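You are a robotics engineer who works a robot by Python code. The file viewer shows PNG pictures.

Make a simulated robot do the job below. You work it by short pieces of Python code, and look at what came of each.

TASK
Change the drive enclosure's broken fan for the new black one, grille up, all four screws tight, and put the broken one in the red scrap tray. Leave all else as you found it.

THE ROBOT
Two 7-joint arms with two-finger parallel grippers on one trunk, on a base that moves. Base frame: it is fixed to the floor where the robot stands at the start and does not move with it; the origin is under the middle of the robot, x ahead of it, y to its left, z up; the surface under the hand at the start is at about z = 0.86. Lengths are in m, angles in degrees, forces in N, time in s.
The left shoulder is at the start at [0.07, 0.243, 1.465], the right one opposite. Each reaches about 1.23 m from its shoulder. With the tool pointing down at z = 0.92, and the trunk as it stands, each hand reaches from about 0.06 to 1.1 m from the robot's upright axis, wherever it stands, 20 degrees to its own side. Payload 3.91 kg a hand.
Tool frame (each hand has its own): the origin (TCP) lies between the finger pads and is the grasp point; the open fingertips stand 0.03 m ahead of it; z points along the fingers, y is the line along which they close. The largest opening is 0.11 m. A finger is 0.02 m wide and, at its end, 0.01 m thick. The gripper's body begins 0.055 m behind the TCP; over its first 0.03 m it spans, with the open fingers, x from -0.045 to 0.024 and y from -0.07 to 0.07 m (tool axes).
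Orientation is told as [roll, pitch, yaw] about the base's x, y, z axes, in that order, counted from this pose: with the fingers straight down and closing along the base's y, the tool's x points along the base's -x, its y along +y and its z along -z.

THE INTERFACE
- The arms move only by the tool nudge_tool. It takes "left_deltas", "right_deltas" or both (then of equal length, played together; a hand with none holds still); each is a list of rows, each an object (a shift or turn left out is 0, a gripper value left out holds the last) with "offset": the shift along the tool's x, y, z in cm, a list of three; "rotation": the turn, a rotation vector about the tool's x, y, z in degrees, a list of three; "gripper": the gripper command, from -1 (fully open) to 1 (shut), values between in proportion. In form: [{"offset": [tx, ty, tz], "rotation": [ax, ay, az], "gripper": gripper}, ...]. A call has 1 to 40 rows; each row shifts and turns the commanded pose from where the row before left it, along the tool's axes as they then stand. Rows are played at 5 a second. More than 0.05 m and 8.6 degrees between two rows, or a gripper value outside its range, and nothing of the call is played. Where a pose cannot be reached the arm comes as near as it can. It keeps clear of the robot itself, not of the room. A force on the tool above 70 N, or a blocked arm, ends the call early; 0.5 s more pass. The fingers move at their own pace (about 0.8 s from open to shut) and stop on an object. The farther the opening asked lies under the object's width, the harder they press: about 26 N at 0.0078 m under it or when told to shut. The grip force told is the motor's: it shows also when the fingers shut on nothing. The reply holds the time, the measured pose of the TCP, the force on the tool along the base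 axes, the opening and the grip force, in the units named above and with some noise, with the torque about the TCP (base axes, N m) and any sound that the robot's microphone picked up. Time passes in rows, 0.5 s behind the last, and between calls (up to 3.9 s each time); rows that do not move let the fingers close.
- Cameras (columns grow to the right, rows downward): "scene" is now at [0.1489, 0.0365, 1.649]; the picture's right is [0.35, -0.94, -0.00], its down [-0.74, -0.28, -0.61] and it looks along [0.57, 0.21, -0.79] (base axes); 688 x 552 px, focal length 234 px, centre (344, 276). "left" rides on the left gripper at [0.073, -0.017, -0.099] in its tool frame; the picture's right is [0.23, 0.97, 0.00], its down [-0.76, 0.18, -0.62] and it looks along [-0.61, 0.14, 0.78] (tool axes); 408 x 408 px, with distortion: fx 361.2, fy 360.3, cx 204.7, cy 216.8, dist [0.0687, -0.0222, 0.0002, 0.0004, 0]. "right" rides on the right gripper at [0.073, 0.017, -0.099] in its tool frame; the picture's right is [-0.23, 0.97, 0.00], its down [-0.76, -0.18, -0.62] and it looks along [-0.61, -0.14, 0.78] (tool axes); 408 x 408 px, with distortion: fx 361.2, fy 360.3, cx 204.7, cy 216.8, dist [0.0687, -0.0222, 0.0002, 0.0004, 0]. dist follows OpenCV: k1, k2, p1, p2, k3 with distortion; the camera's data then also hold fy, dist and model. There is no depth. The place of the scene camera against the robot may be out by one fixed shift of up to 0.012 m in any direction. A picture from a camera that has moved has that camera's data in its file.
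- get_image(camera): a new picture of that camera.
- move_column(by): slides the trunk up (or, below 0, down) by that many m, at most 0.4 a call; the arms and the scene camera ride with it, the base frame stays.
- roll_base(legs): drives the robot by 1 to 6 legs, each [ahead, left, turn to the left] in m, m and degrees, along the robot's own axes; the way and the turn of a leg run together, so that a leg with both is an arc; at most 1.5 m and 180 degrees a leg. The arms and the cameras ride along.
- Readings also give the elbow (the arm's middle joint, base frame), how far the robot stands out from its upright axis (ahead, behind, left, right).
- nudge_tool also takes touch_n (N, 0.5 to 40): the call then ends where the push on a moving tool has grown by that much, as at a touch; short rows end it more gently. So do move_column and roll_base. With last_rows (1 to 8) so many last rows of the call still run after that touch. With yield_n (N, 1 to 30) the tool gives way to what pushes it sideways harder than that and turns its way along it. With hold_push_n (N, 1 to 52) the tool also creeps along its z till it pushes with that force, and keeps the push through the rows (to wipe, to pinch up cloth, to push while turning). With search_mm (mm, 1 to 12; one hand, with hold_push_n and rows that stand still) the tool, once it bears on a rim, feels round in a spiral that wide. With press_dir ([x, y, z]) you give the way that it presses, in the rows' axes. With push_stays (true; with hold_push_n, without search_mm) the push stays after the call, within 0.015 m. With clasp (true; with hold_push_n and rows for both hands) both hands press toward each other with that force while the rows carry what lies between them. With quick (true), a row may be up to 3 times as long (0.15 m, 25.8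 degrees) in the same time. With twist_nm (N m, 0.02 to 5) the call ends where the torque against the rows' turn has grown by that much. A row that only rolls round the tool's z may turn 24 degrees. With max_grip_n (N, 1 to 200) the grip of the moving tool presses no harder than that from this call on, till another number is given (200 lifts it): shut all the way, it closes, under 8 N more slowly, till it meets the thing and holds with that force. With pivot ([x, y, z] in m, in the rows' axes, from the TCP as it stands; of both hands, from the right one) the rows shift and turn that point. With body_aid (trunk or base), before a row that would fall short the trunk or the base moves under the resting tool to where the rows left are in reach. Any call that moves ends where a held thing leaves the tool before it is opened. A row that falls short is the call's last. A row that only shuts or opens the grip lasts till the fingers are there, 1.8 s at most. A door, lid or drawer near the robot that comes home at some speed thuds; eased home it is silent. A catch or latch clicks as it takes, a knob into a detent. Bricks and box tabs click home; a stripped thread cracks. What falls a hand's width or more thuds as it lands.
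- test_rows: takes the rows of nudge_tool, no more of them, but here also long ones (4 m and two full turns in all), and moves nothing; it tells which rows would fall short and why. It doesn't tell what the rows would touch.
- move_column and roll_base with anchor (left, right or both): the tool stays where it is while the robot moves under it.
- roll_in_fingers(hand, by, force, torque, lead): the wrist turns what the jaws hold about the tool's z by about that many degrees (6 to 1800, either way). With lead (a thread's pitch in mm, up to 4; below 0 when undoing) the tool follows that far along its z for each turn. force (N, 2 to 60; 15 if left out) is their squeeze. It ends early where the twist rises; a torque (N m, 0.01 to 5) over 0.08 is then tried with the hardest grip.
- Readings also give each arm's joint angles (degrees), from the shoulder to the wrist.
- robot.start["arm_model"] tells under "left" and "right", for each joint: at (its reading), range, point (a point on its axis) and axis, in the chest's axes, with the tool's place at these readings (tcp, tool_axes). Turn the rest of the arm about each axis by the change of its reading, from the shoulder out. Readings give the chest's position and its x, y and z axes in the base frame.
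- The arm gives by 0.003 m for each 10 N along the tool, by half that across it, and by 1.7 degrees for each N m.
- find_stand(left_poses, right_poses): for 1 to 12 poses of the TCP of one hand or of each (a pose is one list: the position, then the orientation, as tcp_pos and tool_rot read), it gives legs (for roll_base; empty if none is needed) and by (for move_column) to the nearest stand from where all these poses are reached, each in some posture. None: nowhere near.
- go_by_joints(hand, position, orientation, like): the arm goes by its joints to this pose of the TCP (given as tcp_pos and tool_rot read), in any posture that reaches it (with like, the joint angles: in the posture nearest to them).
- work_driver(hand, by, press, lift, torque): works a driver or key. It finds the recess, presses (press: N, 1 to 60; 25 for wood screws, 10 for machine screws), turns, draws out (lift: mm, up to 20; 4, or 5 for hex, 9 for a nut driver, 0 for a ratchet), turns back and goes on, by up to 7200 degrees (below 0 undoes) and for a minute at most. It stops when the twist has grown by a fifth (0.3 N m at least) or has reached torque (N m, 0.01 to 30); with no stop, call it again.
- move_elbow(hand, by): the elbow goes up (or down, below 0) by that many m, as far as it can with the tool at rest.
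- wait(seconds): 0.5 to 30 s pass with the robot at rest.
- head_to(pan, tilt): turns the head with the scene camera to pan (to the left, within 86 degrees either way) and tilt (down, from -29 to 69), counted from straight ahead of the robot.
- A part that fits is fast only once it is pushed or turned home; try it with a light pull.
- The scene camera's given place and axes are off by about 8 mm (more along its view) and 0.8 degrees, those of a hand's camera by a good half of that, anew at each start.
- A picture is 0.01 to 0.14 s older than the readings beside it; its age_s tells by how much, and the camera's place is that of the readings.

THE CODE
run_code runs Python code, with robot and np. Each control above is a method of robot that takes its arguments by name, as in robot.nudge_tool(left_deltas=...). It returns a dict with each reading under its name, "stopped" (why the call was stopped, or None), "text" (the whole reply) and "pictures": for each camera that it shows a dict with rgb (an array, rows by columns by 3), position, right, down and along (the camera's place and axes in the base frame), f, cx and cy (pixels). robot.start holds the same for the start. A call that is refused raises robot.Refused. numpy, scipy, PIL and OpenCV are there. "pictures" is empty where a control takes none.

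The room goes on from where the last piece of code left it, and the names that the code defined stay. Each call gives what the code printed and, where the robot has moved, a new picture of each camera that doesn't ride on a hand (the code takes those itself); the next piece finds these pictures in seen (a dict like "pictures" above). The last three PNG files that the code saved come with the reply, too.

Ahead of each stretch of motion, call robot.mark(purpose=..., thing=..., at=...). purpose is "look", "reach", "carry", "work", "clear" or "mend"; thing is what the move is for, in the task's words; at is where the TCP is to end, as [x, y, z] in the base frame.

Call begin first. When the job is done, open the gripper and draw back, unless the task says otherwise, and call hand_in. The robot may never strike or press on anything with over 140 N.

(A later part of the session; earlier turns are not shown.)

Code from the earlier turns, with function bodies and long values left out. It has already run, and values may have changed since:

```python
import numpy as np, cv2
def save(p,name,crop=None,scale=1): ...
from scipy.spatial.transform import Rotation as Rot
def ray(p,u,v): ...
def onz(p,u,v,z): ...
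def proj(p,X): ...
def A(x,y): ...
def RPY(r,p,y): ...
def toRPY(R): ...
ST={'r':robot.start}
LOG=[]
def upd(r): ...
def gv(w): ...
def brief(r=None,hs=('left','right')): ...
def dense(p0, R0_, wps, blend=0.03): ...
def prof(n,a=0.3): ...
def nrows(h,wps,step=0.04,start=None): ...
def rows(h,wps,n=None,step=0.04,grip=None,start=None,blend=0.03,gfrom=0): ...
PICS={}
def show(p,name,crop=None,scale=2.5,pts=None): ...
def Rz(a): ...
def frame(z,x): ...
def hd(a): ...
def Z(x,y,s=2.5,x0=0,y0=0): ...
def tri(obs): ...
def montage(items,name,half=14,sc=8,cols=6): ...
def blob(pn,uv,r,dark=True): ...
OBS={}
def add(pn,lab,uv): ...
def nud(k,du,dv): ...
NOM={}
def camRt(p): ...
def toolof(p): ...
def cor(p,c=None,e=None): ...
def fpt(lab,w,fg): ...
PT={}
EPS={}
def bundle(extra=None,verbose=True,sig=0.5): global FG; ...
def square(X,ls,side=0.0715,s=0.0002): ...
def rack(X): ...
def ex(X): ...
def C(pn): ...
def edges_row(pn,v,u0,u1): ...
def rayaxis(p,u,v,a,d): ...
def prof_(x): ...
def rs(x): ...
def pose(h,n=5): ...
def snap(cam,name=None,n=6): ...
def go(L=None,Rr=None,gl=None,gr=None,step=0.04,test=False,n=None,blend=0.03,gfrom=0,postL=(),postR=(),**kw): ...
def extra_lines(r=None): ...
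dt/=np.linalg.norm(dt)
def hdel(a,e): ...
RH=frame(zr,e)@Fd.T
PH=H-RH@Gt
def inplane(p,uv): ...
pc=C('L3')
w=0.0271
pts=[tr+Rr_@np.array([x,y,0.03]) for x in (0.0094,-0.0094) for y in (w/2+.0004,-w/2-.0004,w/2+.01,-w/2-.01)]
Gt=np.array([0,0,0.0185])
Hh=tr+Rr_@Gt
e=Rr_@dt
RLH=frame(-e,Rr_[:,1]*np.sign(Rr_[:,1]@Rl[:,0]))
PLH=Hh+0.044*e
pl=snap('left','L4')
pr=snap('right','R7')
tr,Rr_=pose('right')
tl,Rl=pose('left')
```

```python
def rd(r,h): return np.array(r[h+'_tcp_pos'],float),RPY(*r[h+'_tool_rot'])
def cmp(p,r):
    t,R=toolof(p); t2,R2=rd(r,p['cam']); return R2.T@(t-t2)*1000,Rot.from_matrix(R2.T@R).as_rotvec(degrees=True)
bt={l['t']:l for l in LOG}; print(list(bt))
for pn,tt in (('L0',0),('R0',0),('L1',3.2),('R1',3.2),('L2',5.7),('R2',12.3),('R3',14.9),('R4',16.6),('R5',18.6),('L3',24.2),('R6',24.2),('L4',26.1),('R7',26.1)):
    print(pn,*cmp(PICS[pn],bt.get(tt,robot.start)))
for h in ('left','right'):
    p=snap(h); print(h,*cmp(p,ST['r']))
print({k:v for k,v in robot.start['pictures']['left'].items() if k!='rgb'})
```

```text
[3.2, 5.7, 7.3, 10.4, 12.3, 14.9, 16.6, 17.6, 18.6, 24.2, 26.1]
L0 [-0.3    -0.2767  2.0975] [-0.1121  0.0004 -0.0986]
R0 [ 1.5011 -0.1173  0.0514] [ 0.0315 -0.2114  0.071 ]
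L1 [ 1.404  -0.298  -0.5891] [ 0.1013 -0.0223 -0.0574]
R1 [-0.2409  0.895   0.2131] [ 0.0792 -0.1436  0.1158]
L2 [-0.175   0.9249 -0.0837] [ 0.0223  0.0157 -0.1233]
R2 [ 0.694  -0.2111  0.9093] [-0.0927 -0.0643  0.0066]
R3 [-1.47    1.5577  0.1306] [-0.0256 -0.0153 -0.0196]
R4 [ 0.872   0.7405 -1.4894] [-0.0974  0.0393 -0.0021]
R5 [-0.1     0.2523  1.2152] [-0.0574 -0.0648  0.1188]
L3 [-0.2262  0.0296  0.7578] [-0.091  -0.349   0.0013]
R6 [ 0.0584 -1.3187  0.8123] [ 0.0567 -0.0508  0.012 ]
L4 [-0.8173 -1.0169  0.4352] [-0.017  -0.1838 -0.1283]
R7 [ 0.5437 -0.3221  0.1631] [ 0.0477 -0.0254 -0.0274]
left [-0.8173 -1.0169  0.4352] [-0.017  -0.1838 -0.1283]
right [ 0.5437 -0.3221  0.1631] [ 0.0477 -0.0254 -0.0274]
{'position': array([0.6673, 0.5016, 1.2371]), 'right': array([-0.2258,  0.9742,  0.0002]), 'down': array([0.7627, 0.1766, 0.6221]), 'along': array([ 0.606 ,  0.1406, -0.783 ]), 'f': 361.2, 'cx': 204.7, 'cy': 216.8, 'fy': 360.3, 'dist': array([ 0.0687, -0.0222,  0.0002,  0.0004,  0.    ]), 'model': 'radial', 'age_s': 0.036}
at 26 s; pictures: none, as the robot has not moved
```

```python
def setpose(p,t,R):
    t0,Rn=NOM[p['cam']]; p['position']=t+R@t0; p['right'],p['down'],p['along']=(R@Rn).T; p['tool']=(t,R)
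def avgpose(ps,ws):
    ws=np.array(ws,float)/np.sum(ws); return sum(w*p[0] for w,p in zip(ws,ps)),Rot.from_matrix(np.array([p[1] for p in ps])).mean(ws).as_matrix()
def fuse(p,rs_,wr=0.85):
    p.setdefault('raw',toolof(p)); ps=[rd(r,p['cam']) for r in rs_]
    t,_=avgpose(ps+[p['raw']],[wr/len(ps)]*len(ps)+[1-wr]); _,R=avgpose(ps+[p['raw']],[0.6/len(ps)]*len(ps)+[0.4]); setpose(p,t,R)
bt[0]=robot.start
for pn,tt,wr in (('L0',[0],.9),('R0',[0],.9),('L1',[3.2],.6),('R1',[5.7,7.3],.95),('L2',[7.3,5.7,7.3],.85),('R2',[12.3],.9),('R3',[14.9],.6),('R4',[16.6],.6),('R5',[18.6],.85),('L3',[24.2],.8),('R6',[24.2,26.1],.95),('L4',[26.1],.85),('R7',[24.2,26.1],.95)):
    fuse(PICS[pn],[bt[x] for x in tt],wr)
def pose(h): return rd(ST['r'],h)
def snap(cam,name=None,n=6,wr=0.8):
    ps=[robot.get_image(camera=cam)['pictures'][cam] for i in range(n)]
    p=dict(ps[-1]); p['rgb']=np.mean([q['rgb'].astype(float) for q in ps],0).round().astype(np.uint8); p['cam']=cam
    if cam!='scene': fuse(p,[ST['r']],wr); p['w']=ST['r'][cam+'_grip_width']
    if name: PICS[name]=p
    return p
add('L4','h1',blob('L4',Z(950,150),7)); add('L4','h2',blob('L4',Z(866,88),7)); add('L4','h3',blob('L4',Z(787,28),7)); add('L4','rc',Z(997,256)); add('L4','rt',Z(955,208))
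add('L4','n1',blob('L4',Z(692,341),3.5)); add('L4','n4',blob('L4',Z(566,201),3))
montage([(k[0],k[1],v) for k,v in OBS.items() if k[0] in('L4',)],'a.png',cols=4)
bundle(ex)
tr,Rr_=pose('right'); tl,Rl=pose('left')
print(Rl.T@(tr+Rr_@Gt-tl),Rl.T@Rr_@dt)
pc=C('L4')
for a1,a2 in [((375,665),(618,665)),((398,510),(600,510))]:
    q1=inplane(pc,Z(*a1)); q2=inplane(pc,Z(*a2)); print((q1+q2)/2,Rl.T@(tr+Rr_@((q1+q2)/2)-tl))
q=inplane(pc,Z(503,193)); print('tip',q,Rl.T@(tr+Rr_@q-tl))
# left finger as seen by the right camera
w=0.0502
for sg in (1,-1):
    pts=[tl+Rl@np.array([x,sg*(w/2+y),z]) for x in (0.0094,-0.0094) for y in (0,0.01) for z in (0.03,0.01,-0.01)]
    if sg==-1: show(PICS['R7'],'b.png',(40,0,280,240),4.5,proj(C('R7'),pts))
```

```text
res L0 f-f [-0.1553  1.0062]
cost 21.318957568848106 56
left [-1.9396 -1.507  -4.8143] [ 0.2186  0.5612 -0.2753] sd [0.4251 0.5909 0.7266] [0.1175 0.1368 0.0865]
right [-0.8583  1.7699  2.389 ] [0.1246 0.2937 0.0873] sd [0.5652 0.6859 0.7001] [0.1669 0.196  0.1052]
fg [ 0.0094 -0.0094  0.0289  0.0006]
card [0.7463 0.5532 0.8619] [1.3 0.7 2.1]
h1 [0.5125 0.4105 0.8846] [0.5 0.4 1. ]
h2 [0.5213 0.3818 0.8846] [0.5 0.4 1. ]
h3 [0.5301 0.353  0.8847] [0.6 0.5 1. ]
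h4 [0.5389 0.3242 0.8847] [0.7 0.6 1. ]
n1 [0.6098 0.4086 0.8837] [0.9 0.5 1.4]
n2 [0.6802 0.4212 0.8836] [1.  0.6 1.4]
n3 [0.6927 0.3507 0.8837] [1.  0.7 1.4]
n4 [0.6224 0.3383 0.8837] [0.9 0.6 1.4]
rc [0.523  0.4423 0.8615] [0.6 0.4 1.2]
rs [0.5068 0.4301 0.8621] [0.5 0.4 1.2]
rt [0.5193 0.4245 0.8847] [0.5 0.4 1. ]
tip [0.64   0.5497 0.8636] [0.8 0.6 1.2]
[-0.0037 -0.0029  0.0446] [ 0.0033  0.0018 -1.    ]
[ 0.0669 -0.      0.0161] [-0.0035 -0.0019 -0.0223]
[ 0.0339 -0.      0.0179] [-0.0036 -0.0018  0.0106]
tip [-0.1192  0.      0.025 ] [-0.0041 -0.0024  0.164 ]
at 26 s; pictures: a.png, b.png
```

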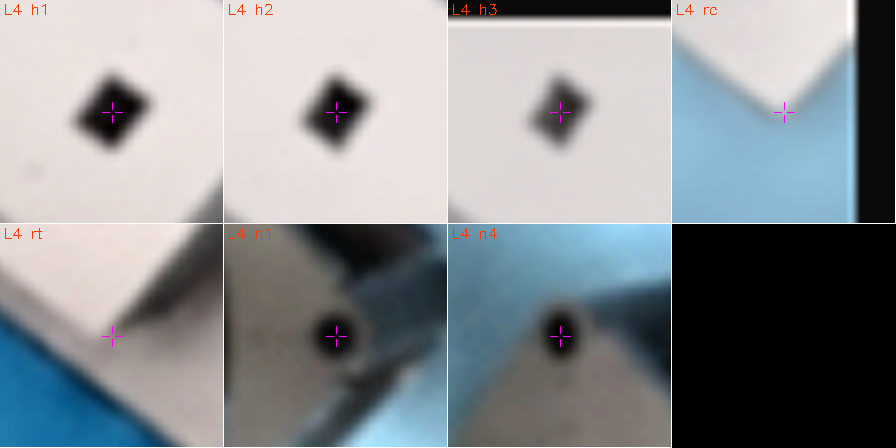

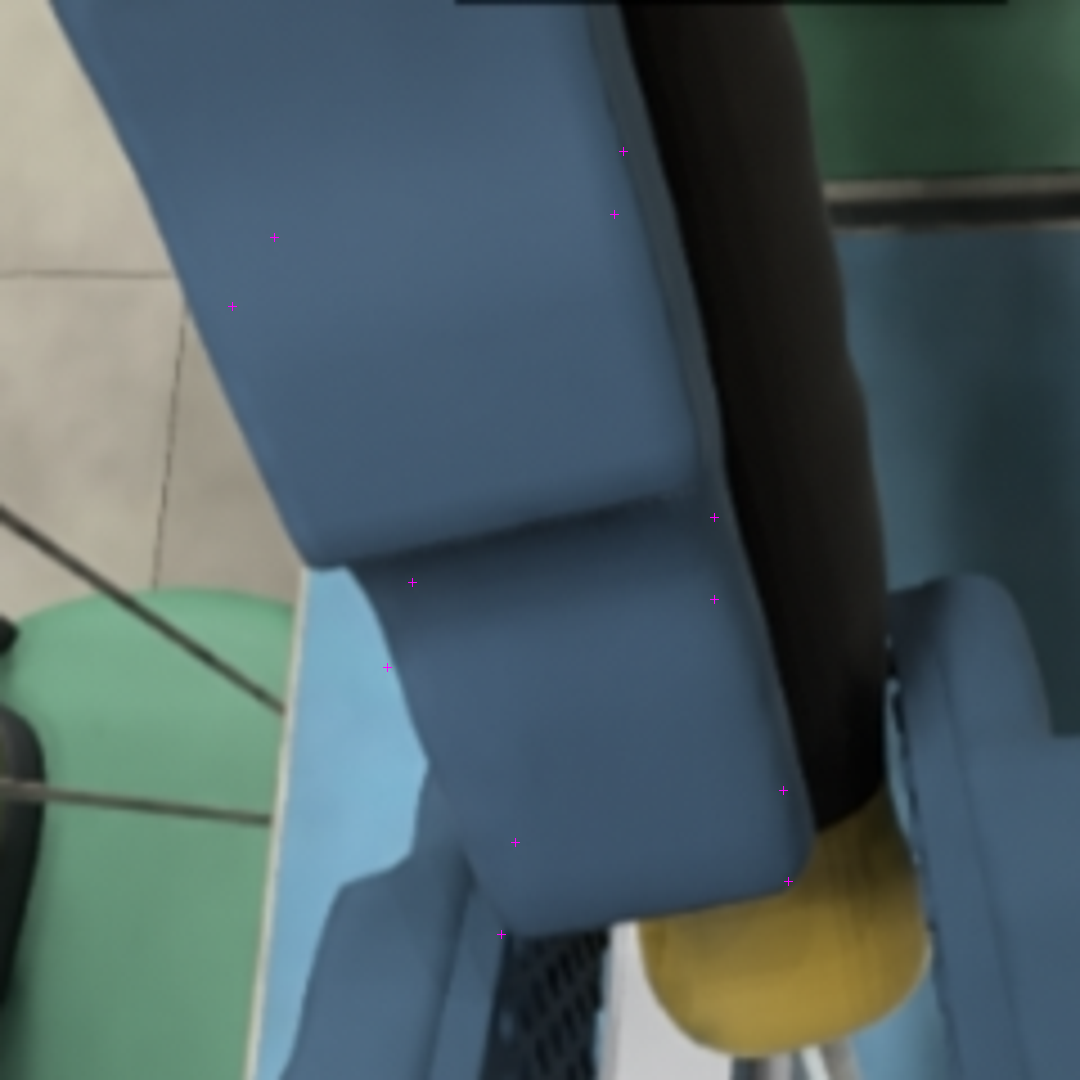

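```python
r=upd(robot.nudge_tool(left_deltas=[{'offset':[-0.15,-0.1,0.05]},{'offset':[-0.15,-0.1,0.05]},{},{'gripper':1},{}])); brief(); extra_lines()
pl=snap('left','L5'); show(pl,'l.png'); pr=snap('right','R8'); show(pr,'r.png')
tr,Rr_=pose('right'); tl,Rl=pose('left'); HAND=dict(tr=tr,Rr=Rr_,tl=tl,Rl=Rl)
print(Rl.T@(tr+Rr_@Gt-tl),Rl.T@Rr_@dt)
```

```text
t 27.7 stopped: None
  left [0.536, 0.4414, 1.0876] [-40.1, 0.0, 30.1] F [-0.3, 1.9, 0.8] T [0.05, 0.04, -0.04] w 0.0289 gf 26.0 q [28.4, 37.7, -51.7, 130.2, 49.9, -70.5, 88.1]
  right [0.5571, 0.4051, 1.0661] [0.3, 47.2, -59.4] F [-0.1, -2.1, -1.1] T [-0.01, -0.04, 0.09] w 0.0271 gf 26.0 q [20.9, 29.3, -34.7, 117.3, 79.9, -88.4, 124.4]
   > stops so far: 1
[-0.      0.0002  0.0444] [ 0.0059 -0.0017 -1.    ]
at 28 s; pictures: scene, l.png, r.png
```

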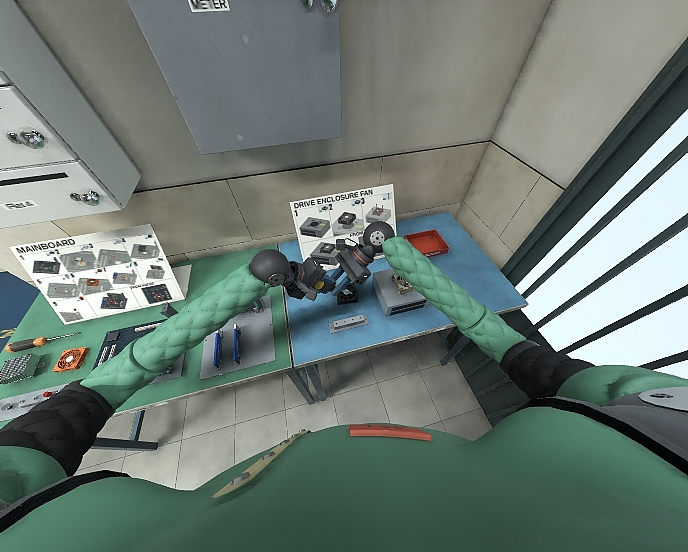

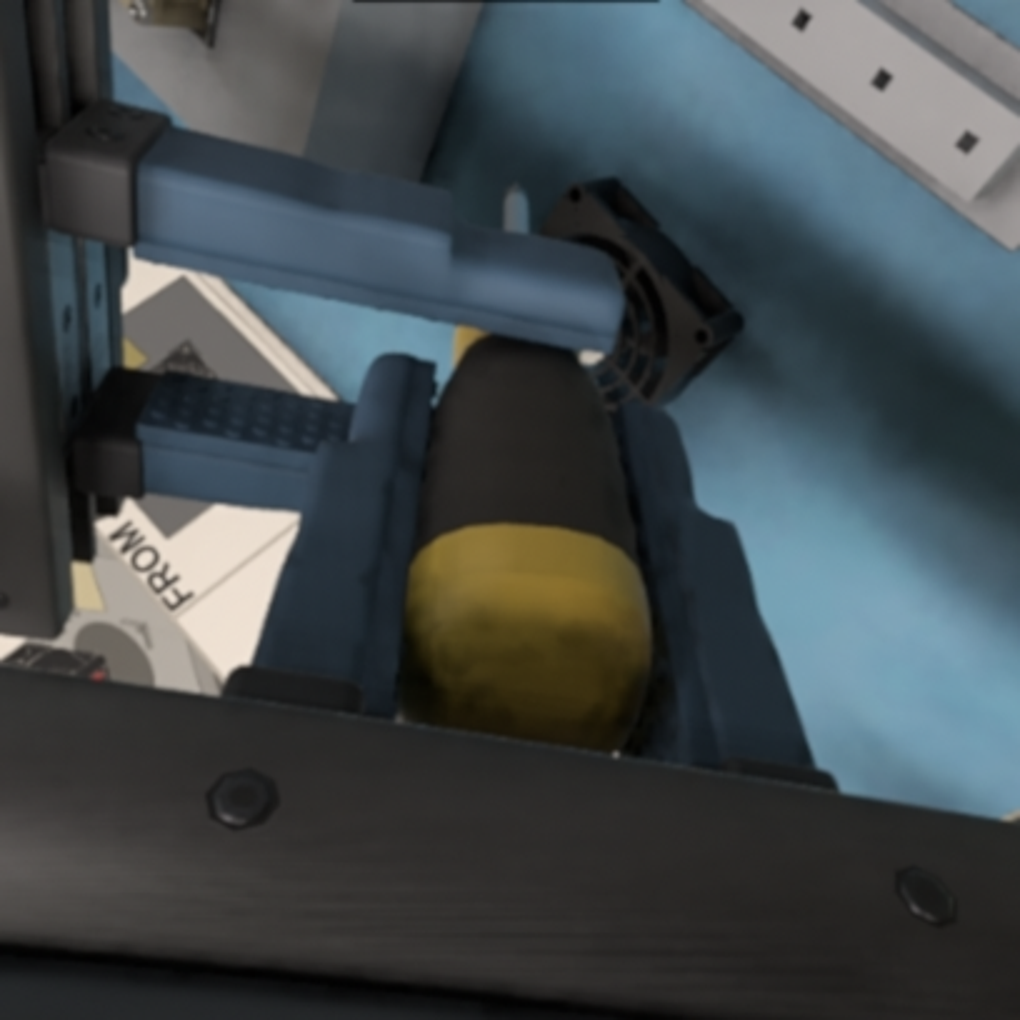

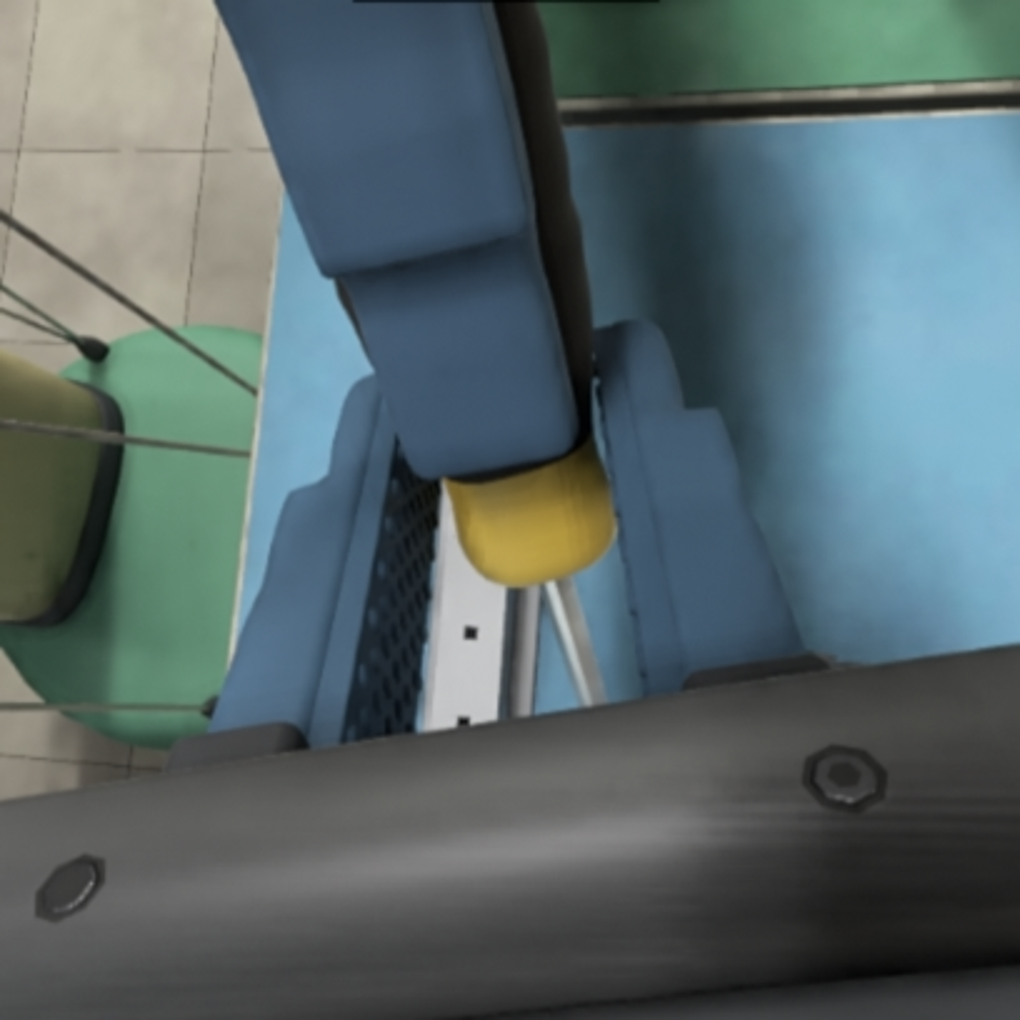

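```python
add('R1','sFR',Z(546,194)); add('R1','sFL',Z(959,97)); add('R1','sBL',Z(932,441)); add('R1','sBR',Z(604,500))
for l in ('sFR','sFL','sBL','sBR'): PT[l]=onz(C('R1'),*OBS[('R1',l)],0.962)
SN=['sFR','sFL','sBL','sBR']
def ex(X): return rack(X)+square(X,['n1','n2','n3','n4'],s=0.0004)+square(X,SN,s=0.0003)
bundle(ex,verbose=False)
for l in SN: print(l,PT[l])
FC=np.mean([PT[l] for l in SN],0); print(FC)
montage([('R1',l,OBS[('R1',l)]) for l in SN],'a.png',half=16,sc=10,cols=4)
def track(start,rr):
    p,R=start; out=[]
    for x in rr:
        p=p+R@np.array(x.get('offset',[0,0,0]))/100; R=R@Rot.from_rotvec(x.get('rotation',[0,0,0]),degrees=True).as_matrix(); out.append((p,R))
    return out
def spheres(h,w,drv=False):
    sg=-1 if h=='left' else 1; S=[]
    for z in (0.02,0,-0.02,-0.04):
        for s_ in (1,-1): S.append((0,s_*(w/2+0.008),z,0.013))
    for y in (-0.045,-0.015,0.015,0.045): S+= [(-0.01,y,-0.085,0.04)]
    S+=[(0,0,-0.13,0.045),(0,0,-0.19,0.055),(0.078,sg*0.017,-0.107,0.028)]
    if drv:
        S+=[(0,0,z,0.017) for z in np.arange(-0.02,0.061,0.02)]+[(0,0,z,0.005) for z in np.arange(0.07,0.171,0.01)]
    return np.array(S)
def gap(pl_,pr_,wl=0.03,wr=0.08,drv=True):
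    a=spheres('left',wl,drv); b=spheres('right',wr)
    A_=pl_[0]+a[:,:3]@pl_[1].T; B_=pr_[0]+b[:,:3]@pr_[1].T
    return (np.linalg.norm(A_[:,None]-B_[None],axis=2)-a[:,3][:,None]-b[:,3][None]).min()
TIP=np.array([0,0,0.168])
RW=RPY(0,-35,35); print(RW[:,2]); PW=np.r_[FC[:2]-0.12*hd(35)[:2],1.012]
tr,Rr_=pose('right'); tl,Rl=pose('left')
b_=[{'gripper':gv(0.09)},{}]+rows('right',[(tr-0.05*Rr_[:,2],Rr_),(PW+[0,0,0.03],RPY(0,-25,25)),(PW,RW)],30)+[{}]*6
RV=RPY(0,0,0)
Lw=[(PT['sFL']+[-0.01,0.06,0.168+0.04],RPY(-9,0,7)),(PT['sFL']+[0,0,0.168+0.015],RV)]
a_=[{}]*20+rows('left',Lw,16)+[{}]*2
print(len(a_),len(b_),max(np.linalg.norm(x.get('rotation',0)) for x in a_+b_))
TL=track((tl,Rl),a_); TR=track((tr,Rr_),b_)
print(np.round([gap(x,y) for x,y in zip(TL,TR)],3))
print(np.round([(x[0]+x[1]@TIP) for x in TL[19::2]],3))
print(robot.test_rows(left_deltas=a_,right_deltas=b_)['text'])
```

```text
sFR [0.6384 0.1146 0.9626]
sFL [0.6176 0.183  0.9627]
sBL [0.6855 0.2042 0.9627]
sBR [0.7068 0.1355 0.9626]
[0.6621 0.1593 0.9627]
[ 0.4698  0.329  -0.8192]
38 38 6.191562879658076
[0.018 0.018 0.018 0.018 0.02  0.025 0.029 0.032 0.033 0.037 0.043 0.049 0.057 0.068 0.079 0.091 0.101 0.112 0.123 0.134 0.144 0.152 0.157 0.158
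 0.155 0.145 0.131 0.117 0.105 0.094 0.085 0.078 0.073 0.07  0.068 0.068 0.068 0.068]
[[0.59  0.348 0.959]
 [0.591 0.34  0.96 ]
 [0.593 0.319 0.965]
 [0.596 0.289 0.973]
 [0.601 0.259 0.983]
 [0.607 0.231 0.997]
 [0.613 0.205 0.995]
 [0.616 0.189 0.982]
 [0.618 0.183 0.978]
 [0.618 0.183 0.978]]
every row is in reach
at 28 s; pictures: scene, a.png
```

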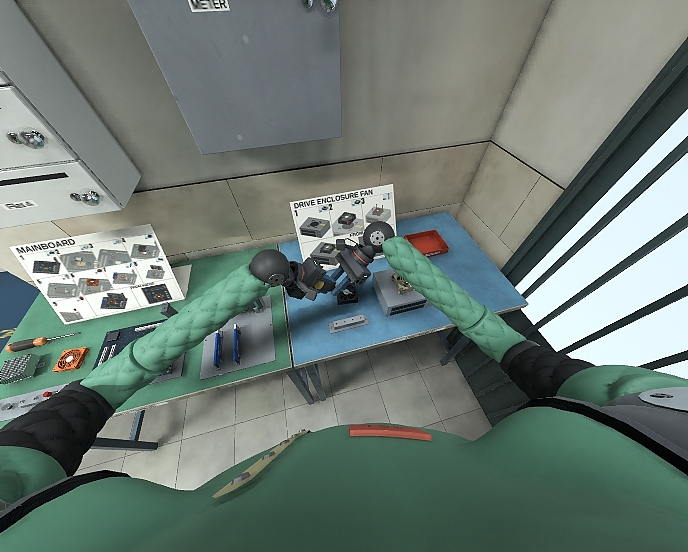

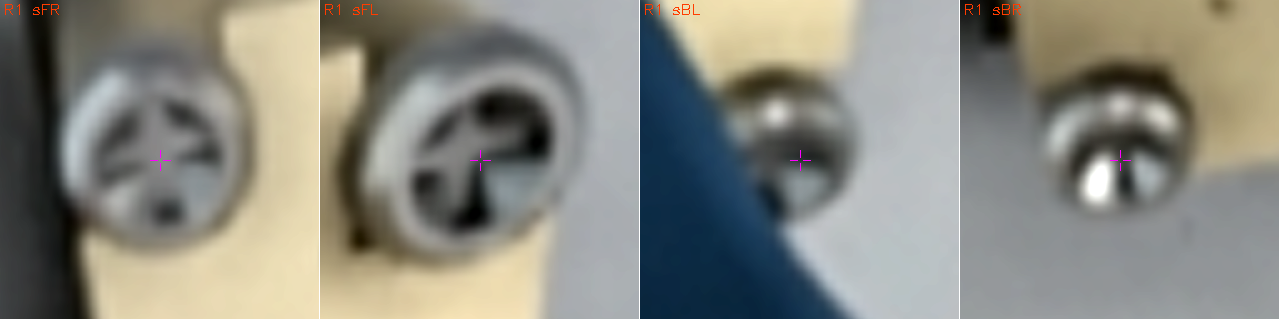

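```python
b_=[{'gripper':gv(0.09)},{}]+rows('right',[(tr-0.05*Rr_[:,2],Rr_),(PW+[0,0,0.03],RPY(0,-25,25)),(PW,RW)],26)+[{}]*4
a_=[{}]*14+rows('left',Lw,16)+[{}]*2
TL=track((tl,Rl),a_); TR=track((tr,Rr_),b_)
g=[gap(x,y) for x,y in zip(TL,TR)]; print(np.round(g,3))
tt=robot.test_rows(left_deltas=a_,right_deltas=b_)['text']; print(tt)
if tt=='every row is in reach' and min(g[12:])>0.04:
    robot.mark(purpose='carry',thing='screwdriver, to the first screw',at=list(Lw[-1][0]))
    r=upd(robot.nudge_tool(left_deltas=a_,right_deltas=b_)); brief(); extra_lines(); print(r['left_elbow'],r['right_elbow'],Lw[-1][0],PW)
    pl=snap('left','L6'); show(pl,'l.png'); pr=snap('right','R9'); show(pr,'r.png')
```

```text
[0.018 0.018 0.018 0.019 0.022 0.028 0.032 0.033 0.037 0.044 0.052 0.063 0.076 0.089 0.099 0.106 0.11  0.112 0.112 0.112 0.113 0.112 0.105 0.094
 0.084 0.078 0.073 0.07  0.068 0.068 0.068 0.068]
every row is in reach
t 35.7 stopped: None
  left [0.6191, 0.1838, 1.1461] [-0.4, -0.1, 0.2] F [0.3, -0.6, -0.8] T [0.06, 0.0, 0.02] w 0.0289 gf 26.1 q [66.9, 3.4, -80.6, 100.2, 67.8, -100.6, 82.8]
  right [0.5635, 0.0943, 1.0111] [0.1, -35.1, 34.8] F [-0.1, 0.1, -0.3] T [-0.05, 0.0, -0.01] w 0.0903 gf 0.0 q [5.3, 75.4, -41.4, 134.4, 30.3, -47.9, 41.3]
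   > stops so far: 1
[0.512, 0.6748, 1.2602] [0.2339, -0.3897, 1.311] [0.6176 0.183  1.1457] [0.5638 0.0905 1.012 ]
at 36 s; pictures: scene, l.png, r.png
```

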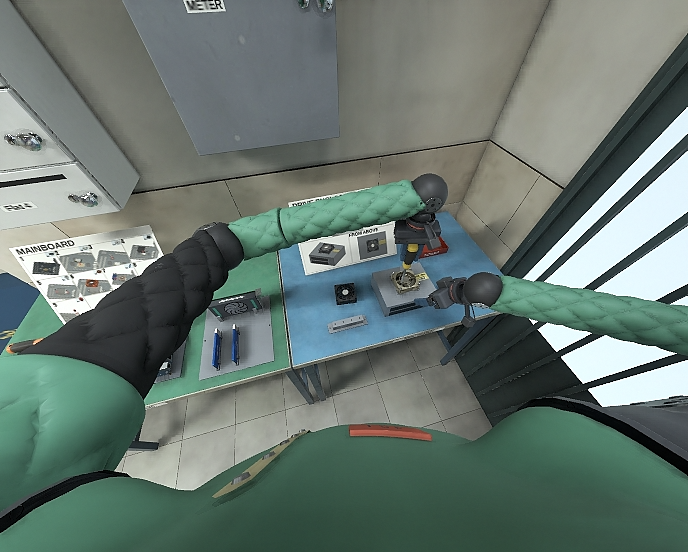

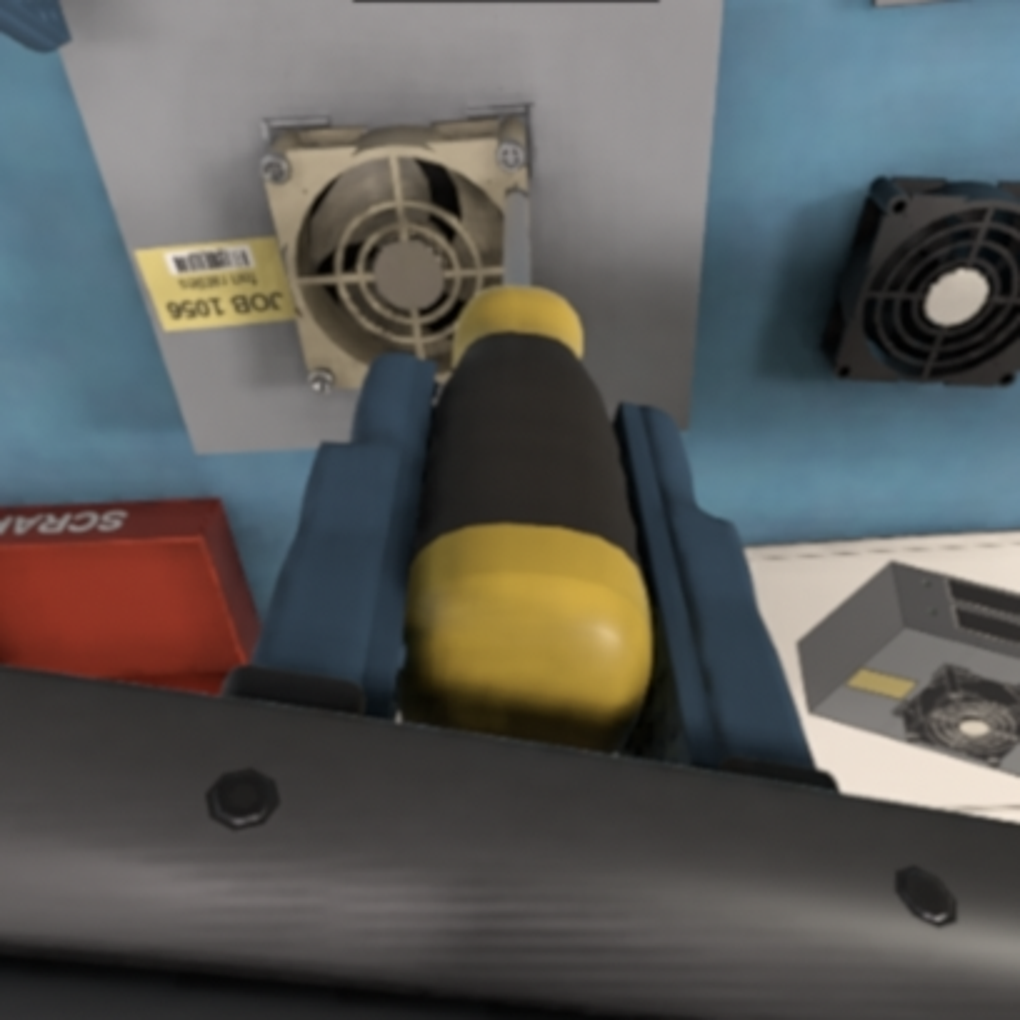

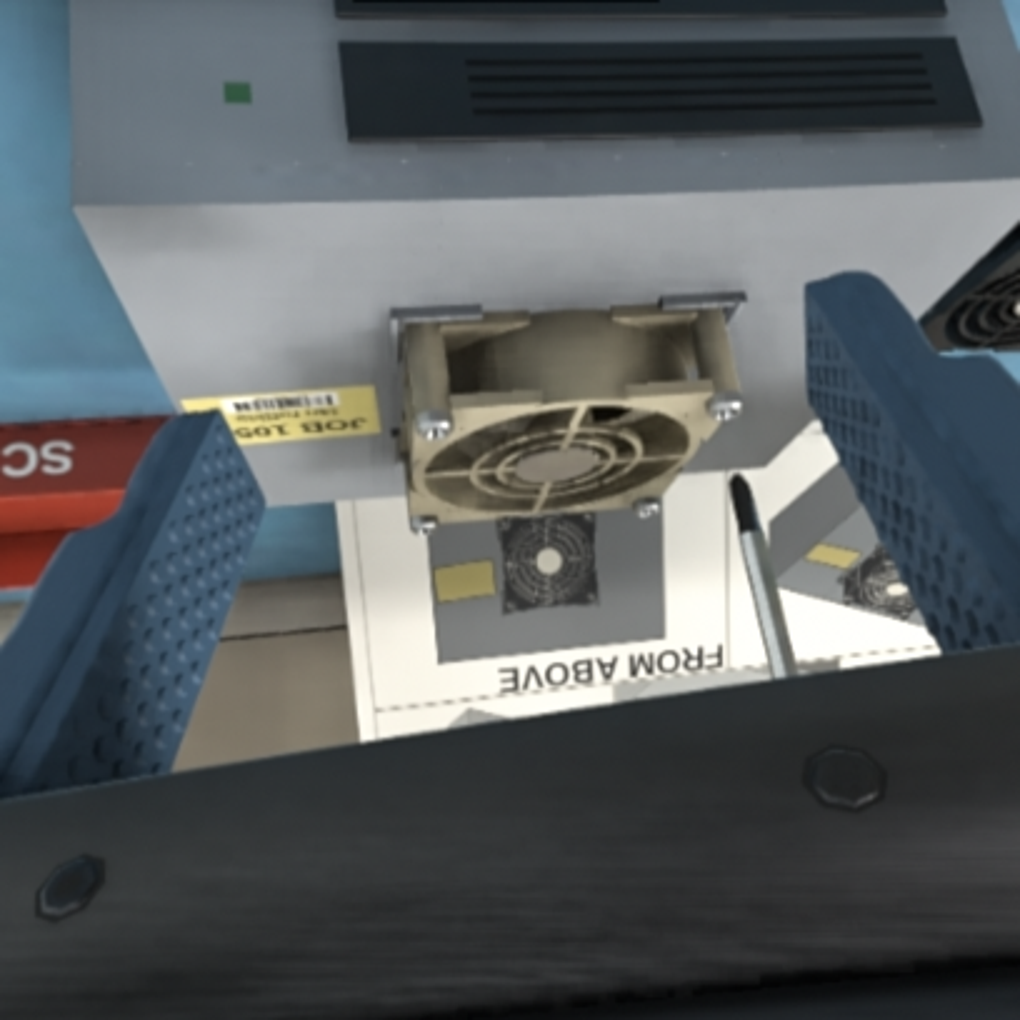

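```python
pl=snap('left','L6'); pr=snap('right','R9')
for l,xy in dict(sFR=(274,171),sFL=(511,158),sBR=(320,383),tip2=(515,185)).items(): add('L6',l,Z(*xy))
add('L6','n4',blob('L6',Z(898,205),3.5)); add('L6','n3',blob('L6',Z(844,371),3)); add('L6','n2',blob('L6',Z(1008,377),3)); add('L6','eBR',Z(196,454)); add('R1','eBR',Z(405,598))
for l,xy in dict(sFR=(434,431),sFL=(728,413),sBR=(425,528),sBL=(648,513),tip2=(735,474)).items(): add('R9',l,Z(*xy))
add('L6','lab1',Z(134,249)); add('L6','lab2',Z(163,333)); add('R1','lab1',Z(313,344)); add('R1','lab2',Z(359,449)); add('R1','lab3',Z(545,404)); add('R1','lab4',Z(515,293)); add('R9','lab3',Z(382,433)); add('R9','lab4',Z(374,385))
its=[(k[0],k[1],v) for k,v in OBS.items() if k[0] in('L6','R9') or k[1][:3] in ('lab','eBR')]
montage(its,'a.png',half=12,sc=9)
```

```text
at 36 s; pictures: a.png
```

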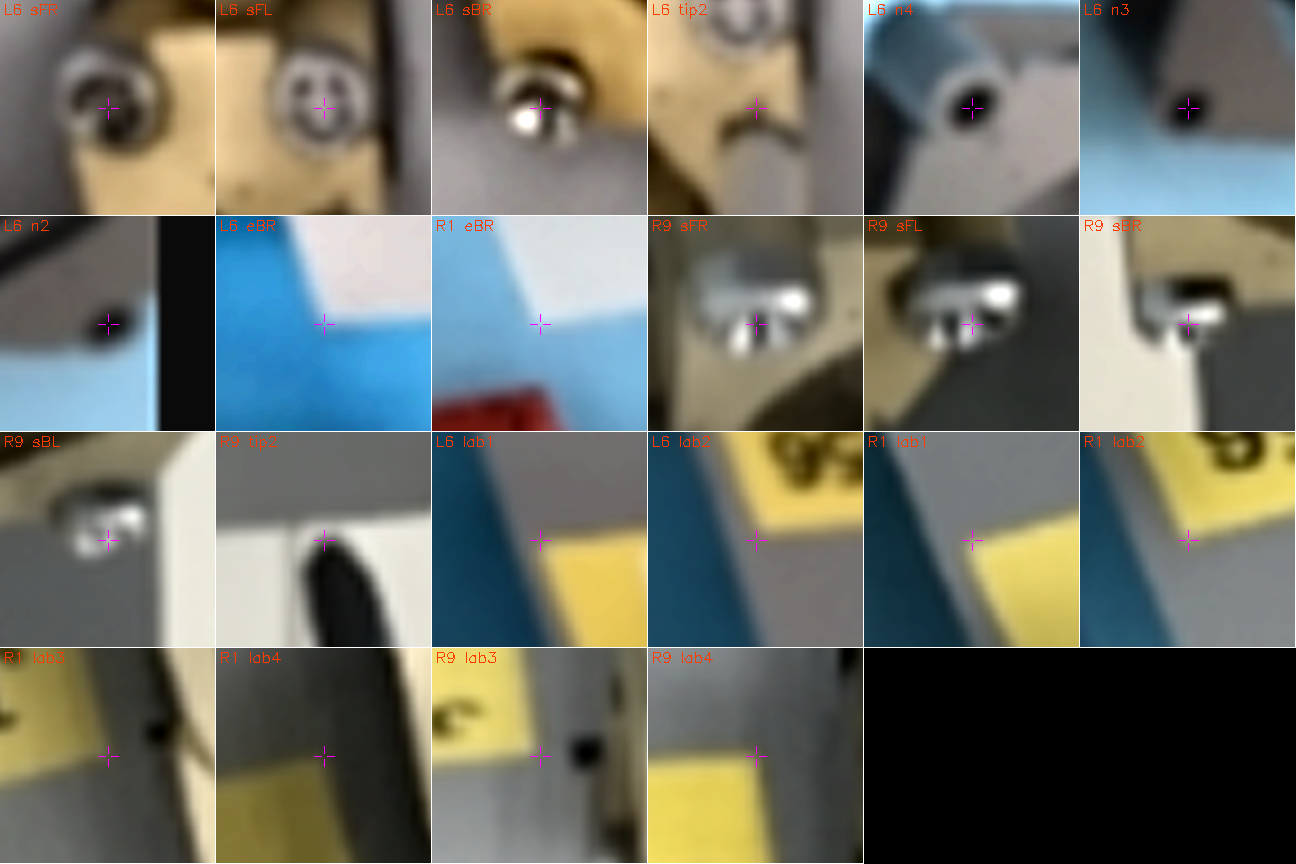

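```python
nud(('L6','sFR'),0.2,0.2); nud(('L6','tip2'),0.3,1.0); nud(('L6','lab2'),0,-0.6); nud(('R9','sFR'),0.2,0.4); nud(('R9','sFL'),-0.6,0.6); nud(('R9','sBR'),0,0.3); nud(('R9','sBL'),-0.2,0.2); nud(('R9','lab3'),-0.4,-0.3); nud(('R1','lab4'),-0.4,0); nud(('L6','sFL'),0,-0.2)
def ex(X): return rack(X)+square(X,['n1','n2','n3','n4'],s=0.0004)+square(X,SN,s=0.0002)+[(X[l][2]-X['eBR'][2])/0.0003 for l in ('lab1','lab2','lab3','lab4')]
bundle(ex)
tl,Rl=PICS['L6']['tool']; print('tip in tool',Rl.T@(PT['tip2']-tl),'tip-screw',PT['tip2']-PT['sFL'])
pc=C('R9'); print(EPS['R9'],EPS['L6'])
show(PICS['R9'],'b.png',(270,150,340,280),8,proj(pc,[tl+Rl@[0,0,z] for z in (0.168,0.15,0.13,0.11,0.1)]))
show(PICS['L6'],'a.png',(170,50,240,180),8,proj(C('L6'),[tl+Rl@[0,0,z] for z in (0.168,0.15,0.13,0.11,0.1,0.07)]))
```

```text
res L0 f-f [-0.1433  1.1718]
  res R1 sBL [-1.3146  0.7877]
  res R9 sBR [-0.2351  0.9321]
cost 37.434940829815346 82
left [-1.8128 -1.3862 -5.1109] [ 0.2488  0.5219 -0.2424] sd [0.3641 0.5518 0.6337] [0.106  0.1153 0.0693]
right [-0.4882  1.6621  2.1137] [0.0688 0.1607 0.0181] sd [0.4732 0.6036 0.6002] [0.1414 0.1627 0.0941]
fg [ 0.0095 -0.0094  0.0288  0.0006]
card [0.7459 0.5529 0.8627] [1.2 0.7 2. ]
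eBR [0.7681 0.0865 0.9345] [0.9 0.6 0.8]
h1 [0.5123 0.4105 0.8851] [0.5 0.4 0.9]
h2 [0.521  0.3818 0.8851] [0.5 0.4 0.9]
h3 [0.5298 0.353  0.8852] [0.5 0.5 0.9]
h4 [0.5385 0.3243 0.8852] [0.6 0.6 0.9]
lab1 [0.6871 0.0642 0.9345] [0.7 0.5 0.9]
lab2 [0.7162 0.0741 0.9345] [0.8 0.6 0.9]
lab3 [0.6989 0.1214 0.9345] [0.8 0.5 0.8]
lab4 [0.6704 0.1113 0.9345] [0.7 0.5 0.8]
n1 [0.609  0.4086 0.8849] [0.6 0.4 0.9]
n2 [0.6792 0.4211 0.8848] [0.7 0.5 0.9]
n3 [0.6917 0.3508 0.8849] [0.7 0.6 0.9]
n4 [0.6216 0.3384 0.885 ] [0.6 0.5 0.9]
rc [0.5228 0.4423 0.862 ] [0.6 0.4 1.2]
rs [0.5066 0.4301 0.8626] [0.5 0.4 1.1]
rt [0.5191 0.4244 0.8852] [0.5 0.4 0.9]
sBL [0.6861 0.2038 0.9631] [0.5 0.4 0.7]
sBR [0.7071 0.1353 0.963 ] [0.5 0.4 0.7]
sFL [0.618  0.1827 0.9631] [0.5 0.4 0.7]
sFR [0.6388 0.1144 0.963 ] [0.5 0.4 0.7]
tip [0.6399 0.5495 0.864 ] [0.8 0.5 1.2]
tip2 [0.6218 0.1847 0.9775] [0.6 0.5 0.7]
tip in tool [-0.0024  0.002   0.1685] tip-screw [0.0039 0.002  0.0144]
[-0.0004  0.     -0.0003 -0.0001 -0.0007 -0.0009] [ 0.0003 -0.0001 -0.0001  0.0002  0.0004  0.0007]
at 36 s; pictures: b.png, a.png
```

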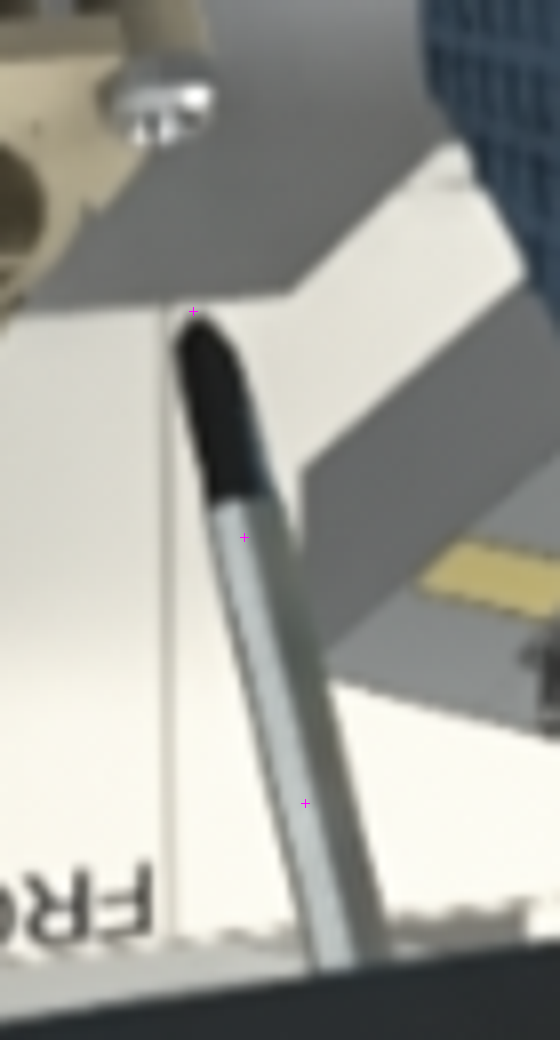

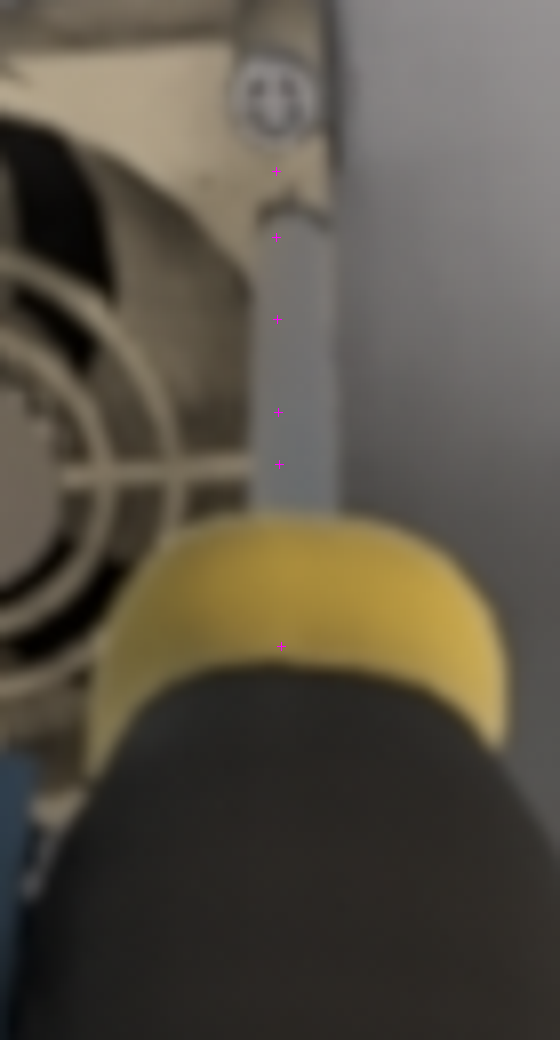

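```python
TIP=np.array([-0.002,0.0016,0.1683])
def over(s,dz=0.005,R=RV): return s+[0,0,dz]-R@TIP
tgt=over(PT['sFL'])
robot.mark(purpose='reach',thing='front-left screw',at=list(tgt))
r=go(L=[(tgt,RV)],n=3,postL=[{},{}]); brief(hs=['left']); print(tgt)
pl=snap('left','L7'); pr=snap('right','R10')
tl,Rl=pose('left'); print(tl+Rl@TIP-PT['sFL'])
show(pr,'b.png',(250,130,330,230),8,proj(C('R10'),[PT['sFL'],tl+Rl@TIP]))
show(pl,'a.png',(170,40,240,140),8,proj(C('L7'),[PT['sFL'],tl+Rl@TIP]))
```

```text
t 36.8 stopped: None
  left [0.616, 0.183, 1.1369] [0.3, 0.1, -0.5] F [-1.0, -0.3, -0.7] T [0.02, 0.02, 0.01] w 0.0289 gf 25.8 q [66.5, 3.1, -81.4, 100.0, 67.3, -100.5, 82.6]
[0.616  0.1811 1.1364]
[-0.0003  0.0027  0.0055]
at 37 s; pictures: scene, b.png, a.png
```

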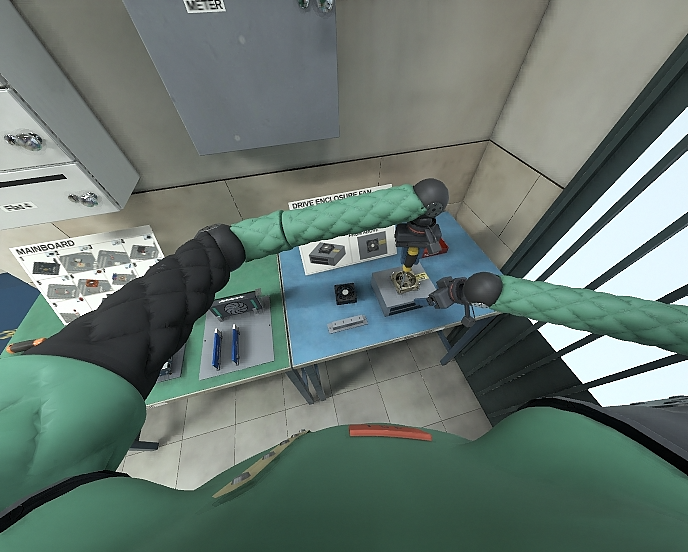

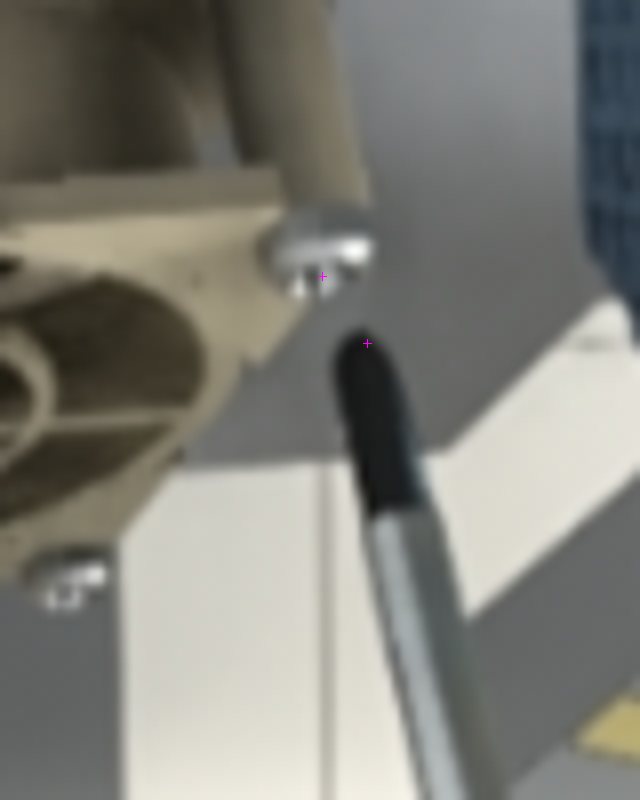

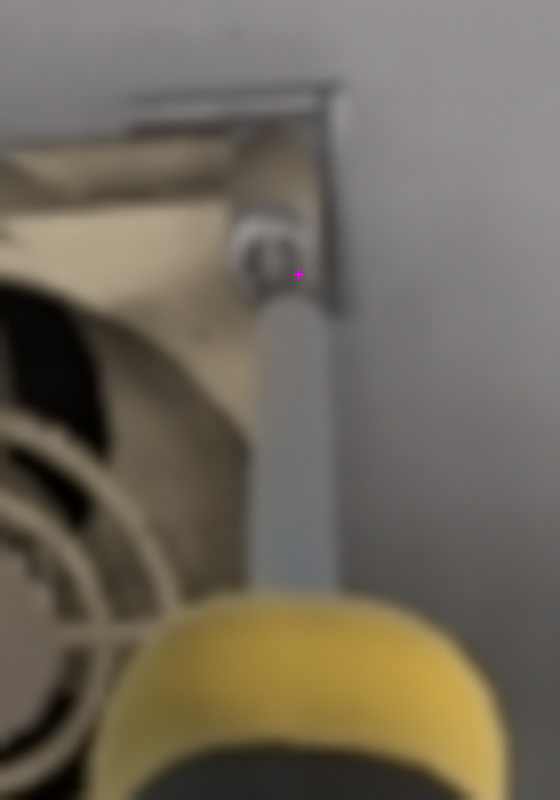

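```python
def tiperr(s,dz=0.005):
    tl,Rl=pose('left'); return tl+Rl@TIP-s-[0,0,dz]
def shift(h,dv,hold=2,**kw):
    t,R=pose(h); return upd(robot.nudge_tool(**{h+'_deltas':[{'offset':list(map(float,R.T@np.array(dv)*100))}]+[{}]*hold},**kw))
shift('left',[0.0003,-0.0025,0],1); brief(hs=['left']); e_=tiperr(PT['sFL']); print(e_)
if np.linalg.norm(e_[:2])<0.0015:
    robot.mark(purpose='work',thing='front-left screw, undo',at=list(pose('left')[0]))
    r=upd(robot.work_driver(hand='left',by=-2160,press=10,lift=4)); print(r['text'])
    pl=snap('left','L8'); pr=snap('right','R11')
    show(pr,'b.png',(150,110,330,230),7); show(pl,'l.png')
```

```text
t 37.4 stopped: None
  left [0.6152, 0.1786, 1.1353] [0.3, 0.1, -0.5] F [-0.1, 0.0, -0.7] T [-0.03, -0.02, -0.03] w 0.0289 gf 25.9 q [66.5, 2.8, -81.5, 99.8, 67.2, -100.5, 82.6]
[-0.0011 -0.0017 -0.0011]
at 37 s; pictures: scene
```

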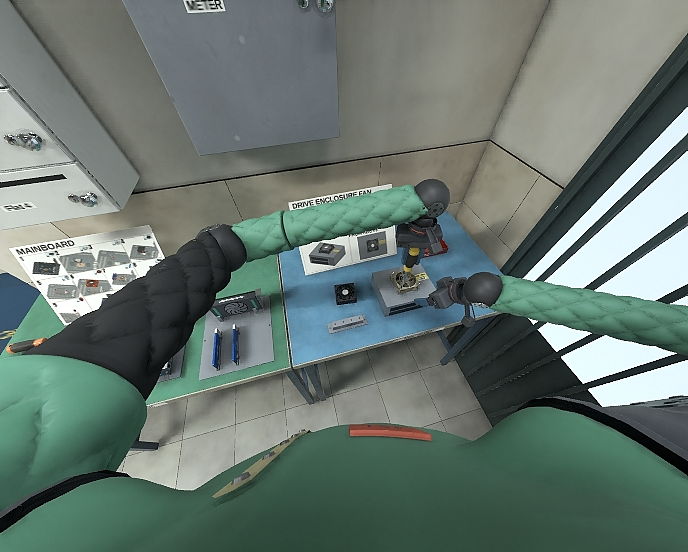

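```python
pl=snap('left','L8'); pr=snap('right','R11')
print(pl['raw'][0],toRPY(pl['raw'][1]))
tl,Rl=pose('left')
show(pr,'b.png',(250,130,330,230),8,proj(C('R11'),[PT['sFL'],PT['sFL']+[0,0,0.005],tl+Rl@TIP]))
show(pl,'a.png',(170,40,240,140),8,proj(C('L8'),[PT['sFL'],PT['sFL']+[0,0,0.005],tl+Rl@TIP]))
for l in LOG[-5:]: print(l['t'],l['chest position'],l['chest axes'][2],l['right_tcp_pos'],l['right_tool_rot'],l['robot x, y, heading'])
```

```text
[0.6147 0.177  1.1356] [ 0.164  -0.0157 -0.2946]
26.1 [-0.0004, 0.3431, 1.4651] [0.007, 0.0014, 1.0] [0.5581, 0.4068, 1.0663] [0.2, 47.1, -59.7] [-0.0098, 0.3403, 10.3]
27.7 [-0.0005, 0.3431, 1.4651] [0.0069, 0.0014, 1.0] [0.5571, 0.4051, 1.0661] [0.3, 47.2, -59.4] [-0.0098, 0.3403, 10.3]
35.7 [0.0027, 0.3364, 1.4652] [0.0082, -0.0034, 1.0] [0.5635, 0.0943, 1.0111] [0.1, -35.1, 34.8] [-0.0098, 0.3403, 10.3]
36.8 [0.0026, 0.3363, 1.4652] [0.0081, -0.0035, 1.0] [0.5638, 0.0944, 1.0114] [0.0, -35.1, 34.8] [-0.0098, 0.3403, 10.3]
37.4 [0.0027, 0.3361, 1.4651] [0.0082, -0.0037, 1.0] [0.5639, 0.0941, 1.0113] [0.0, -35.1, 34.8] [-0.0098, 0.3403, 10.3]
at 37 s; pictures: b.png, a.png
```

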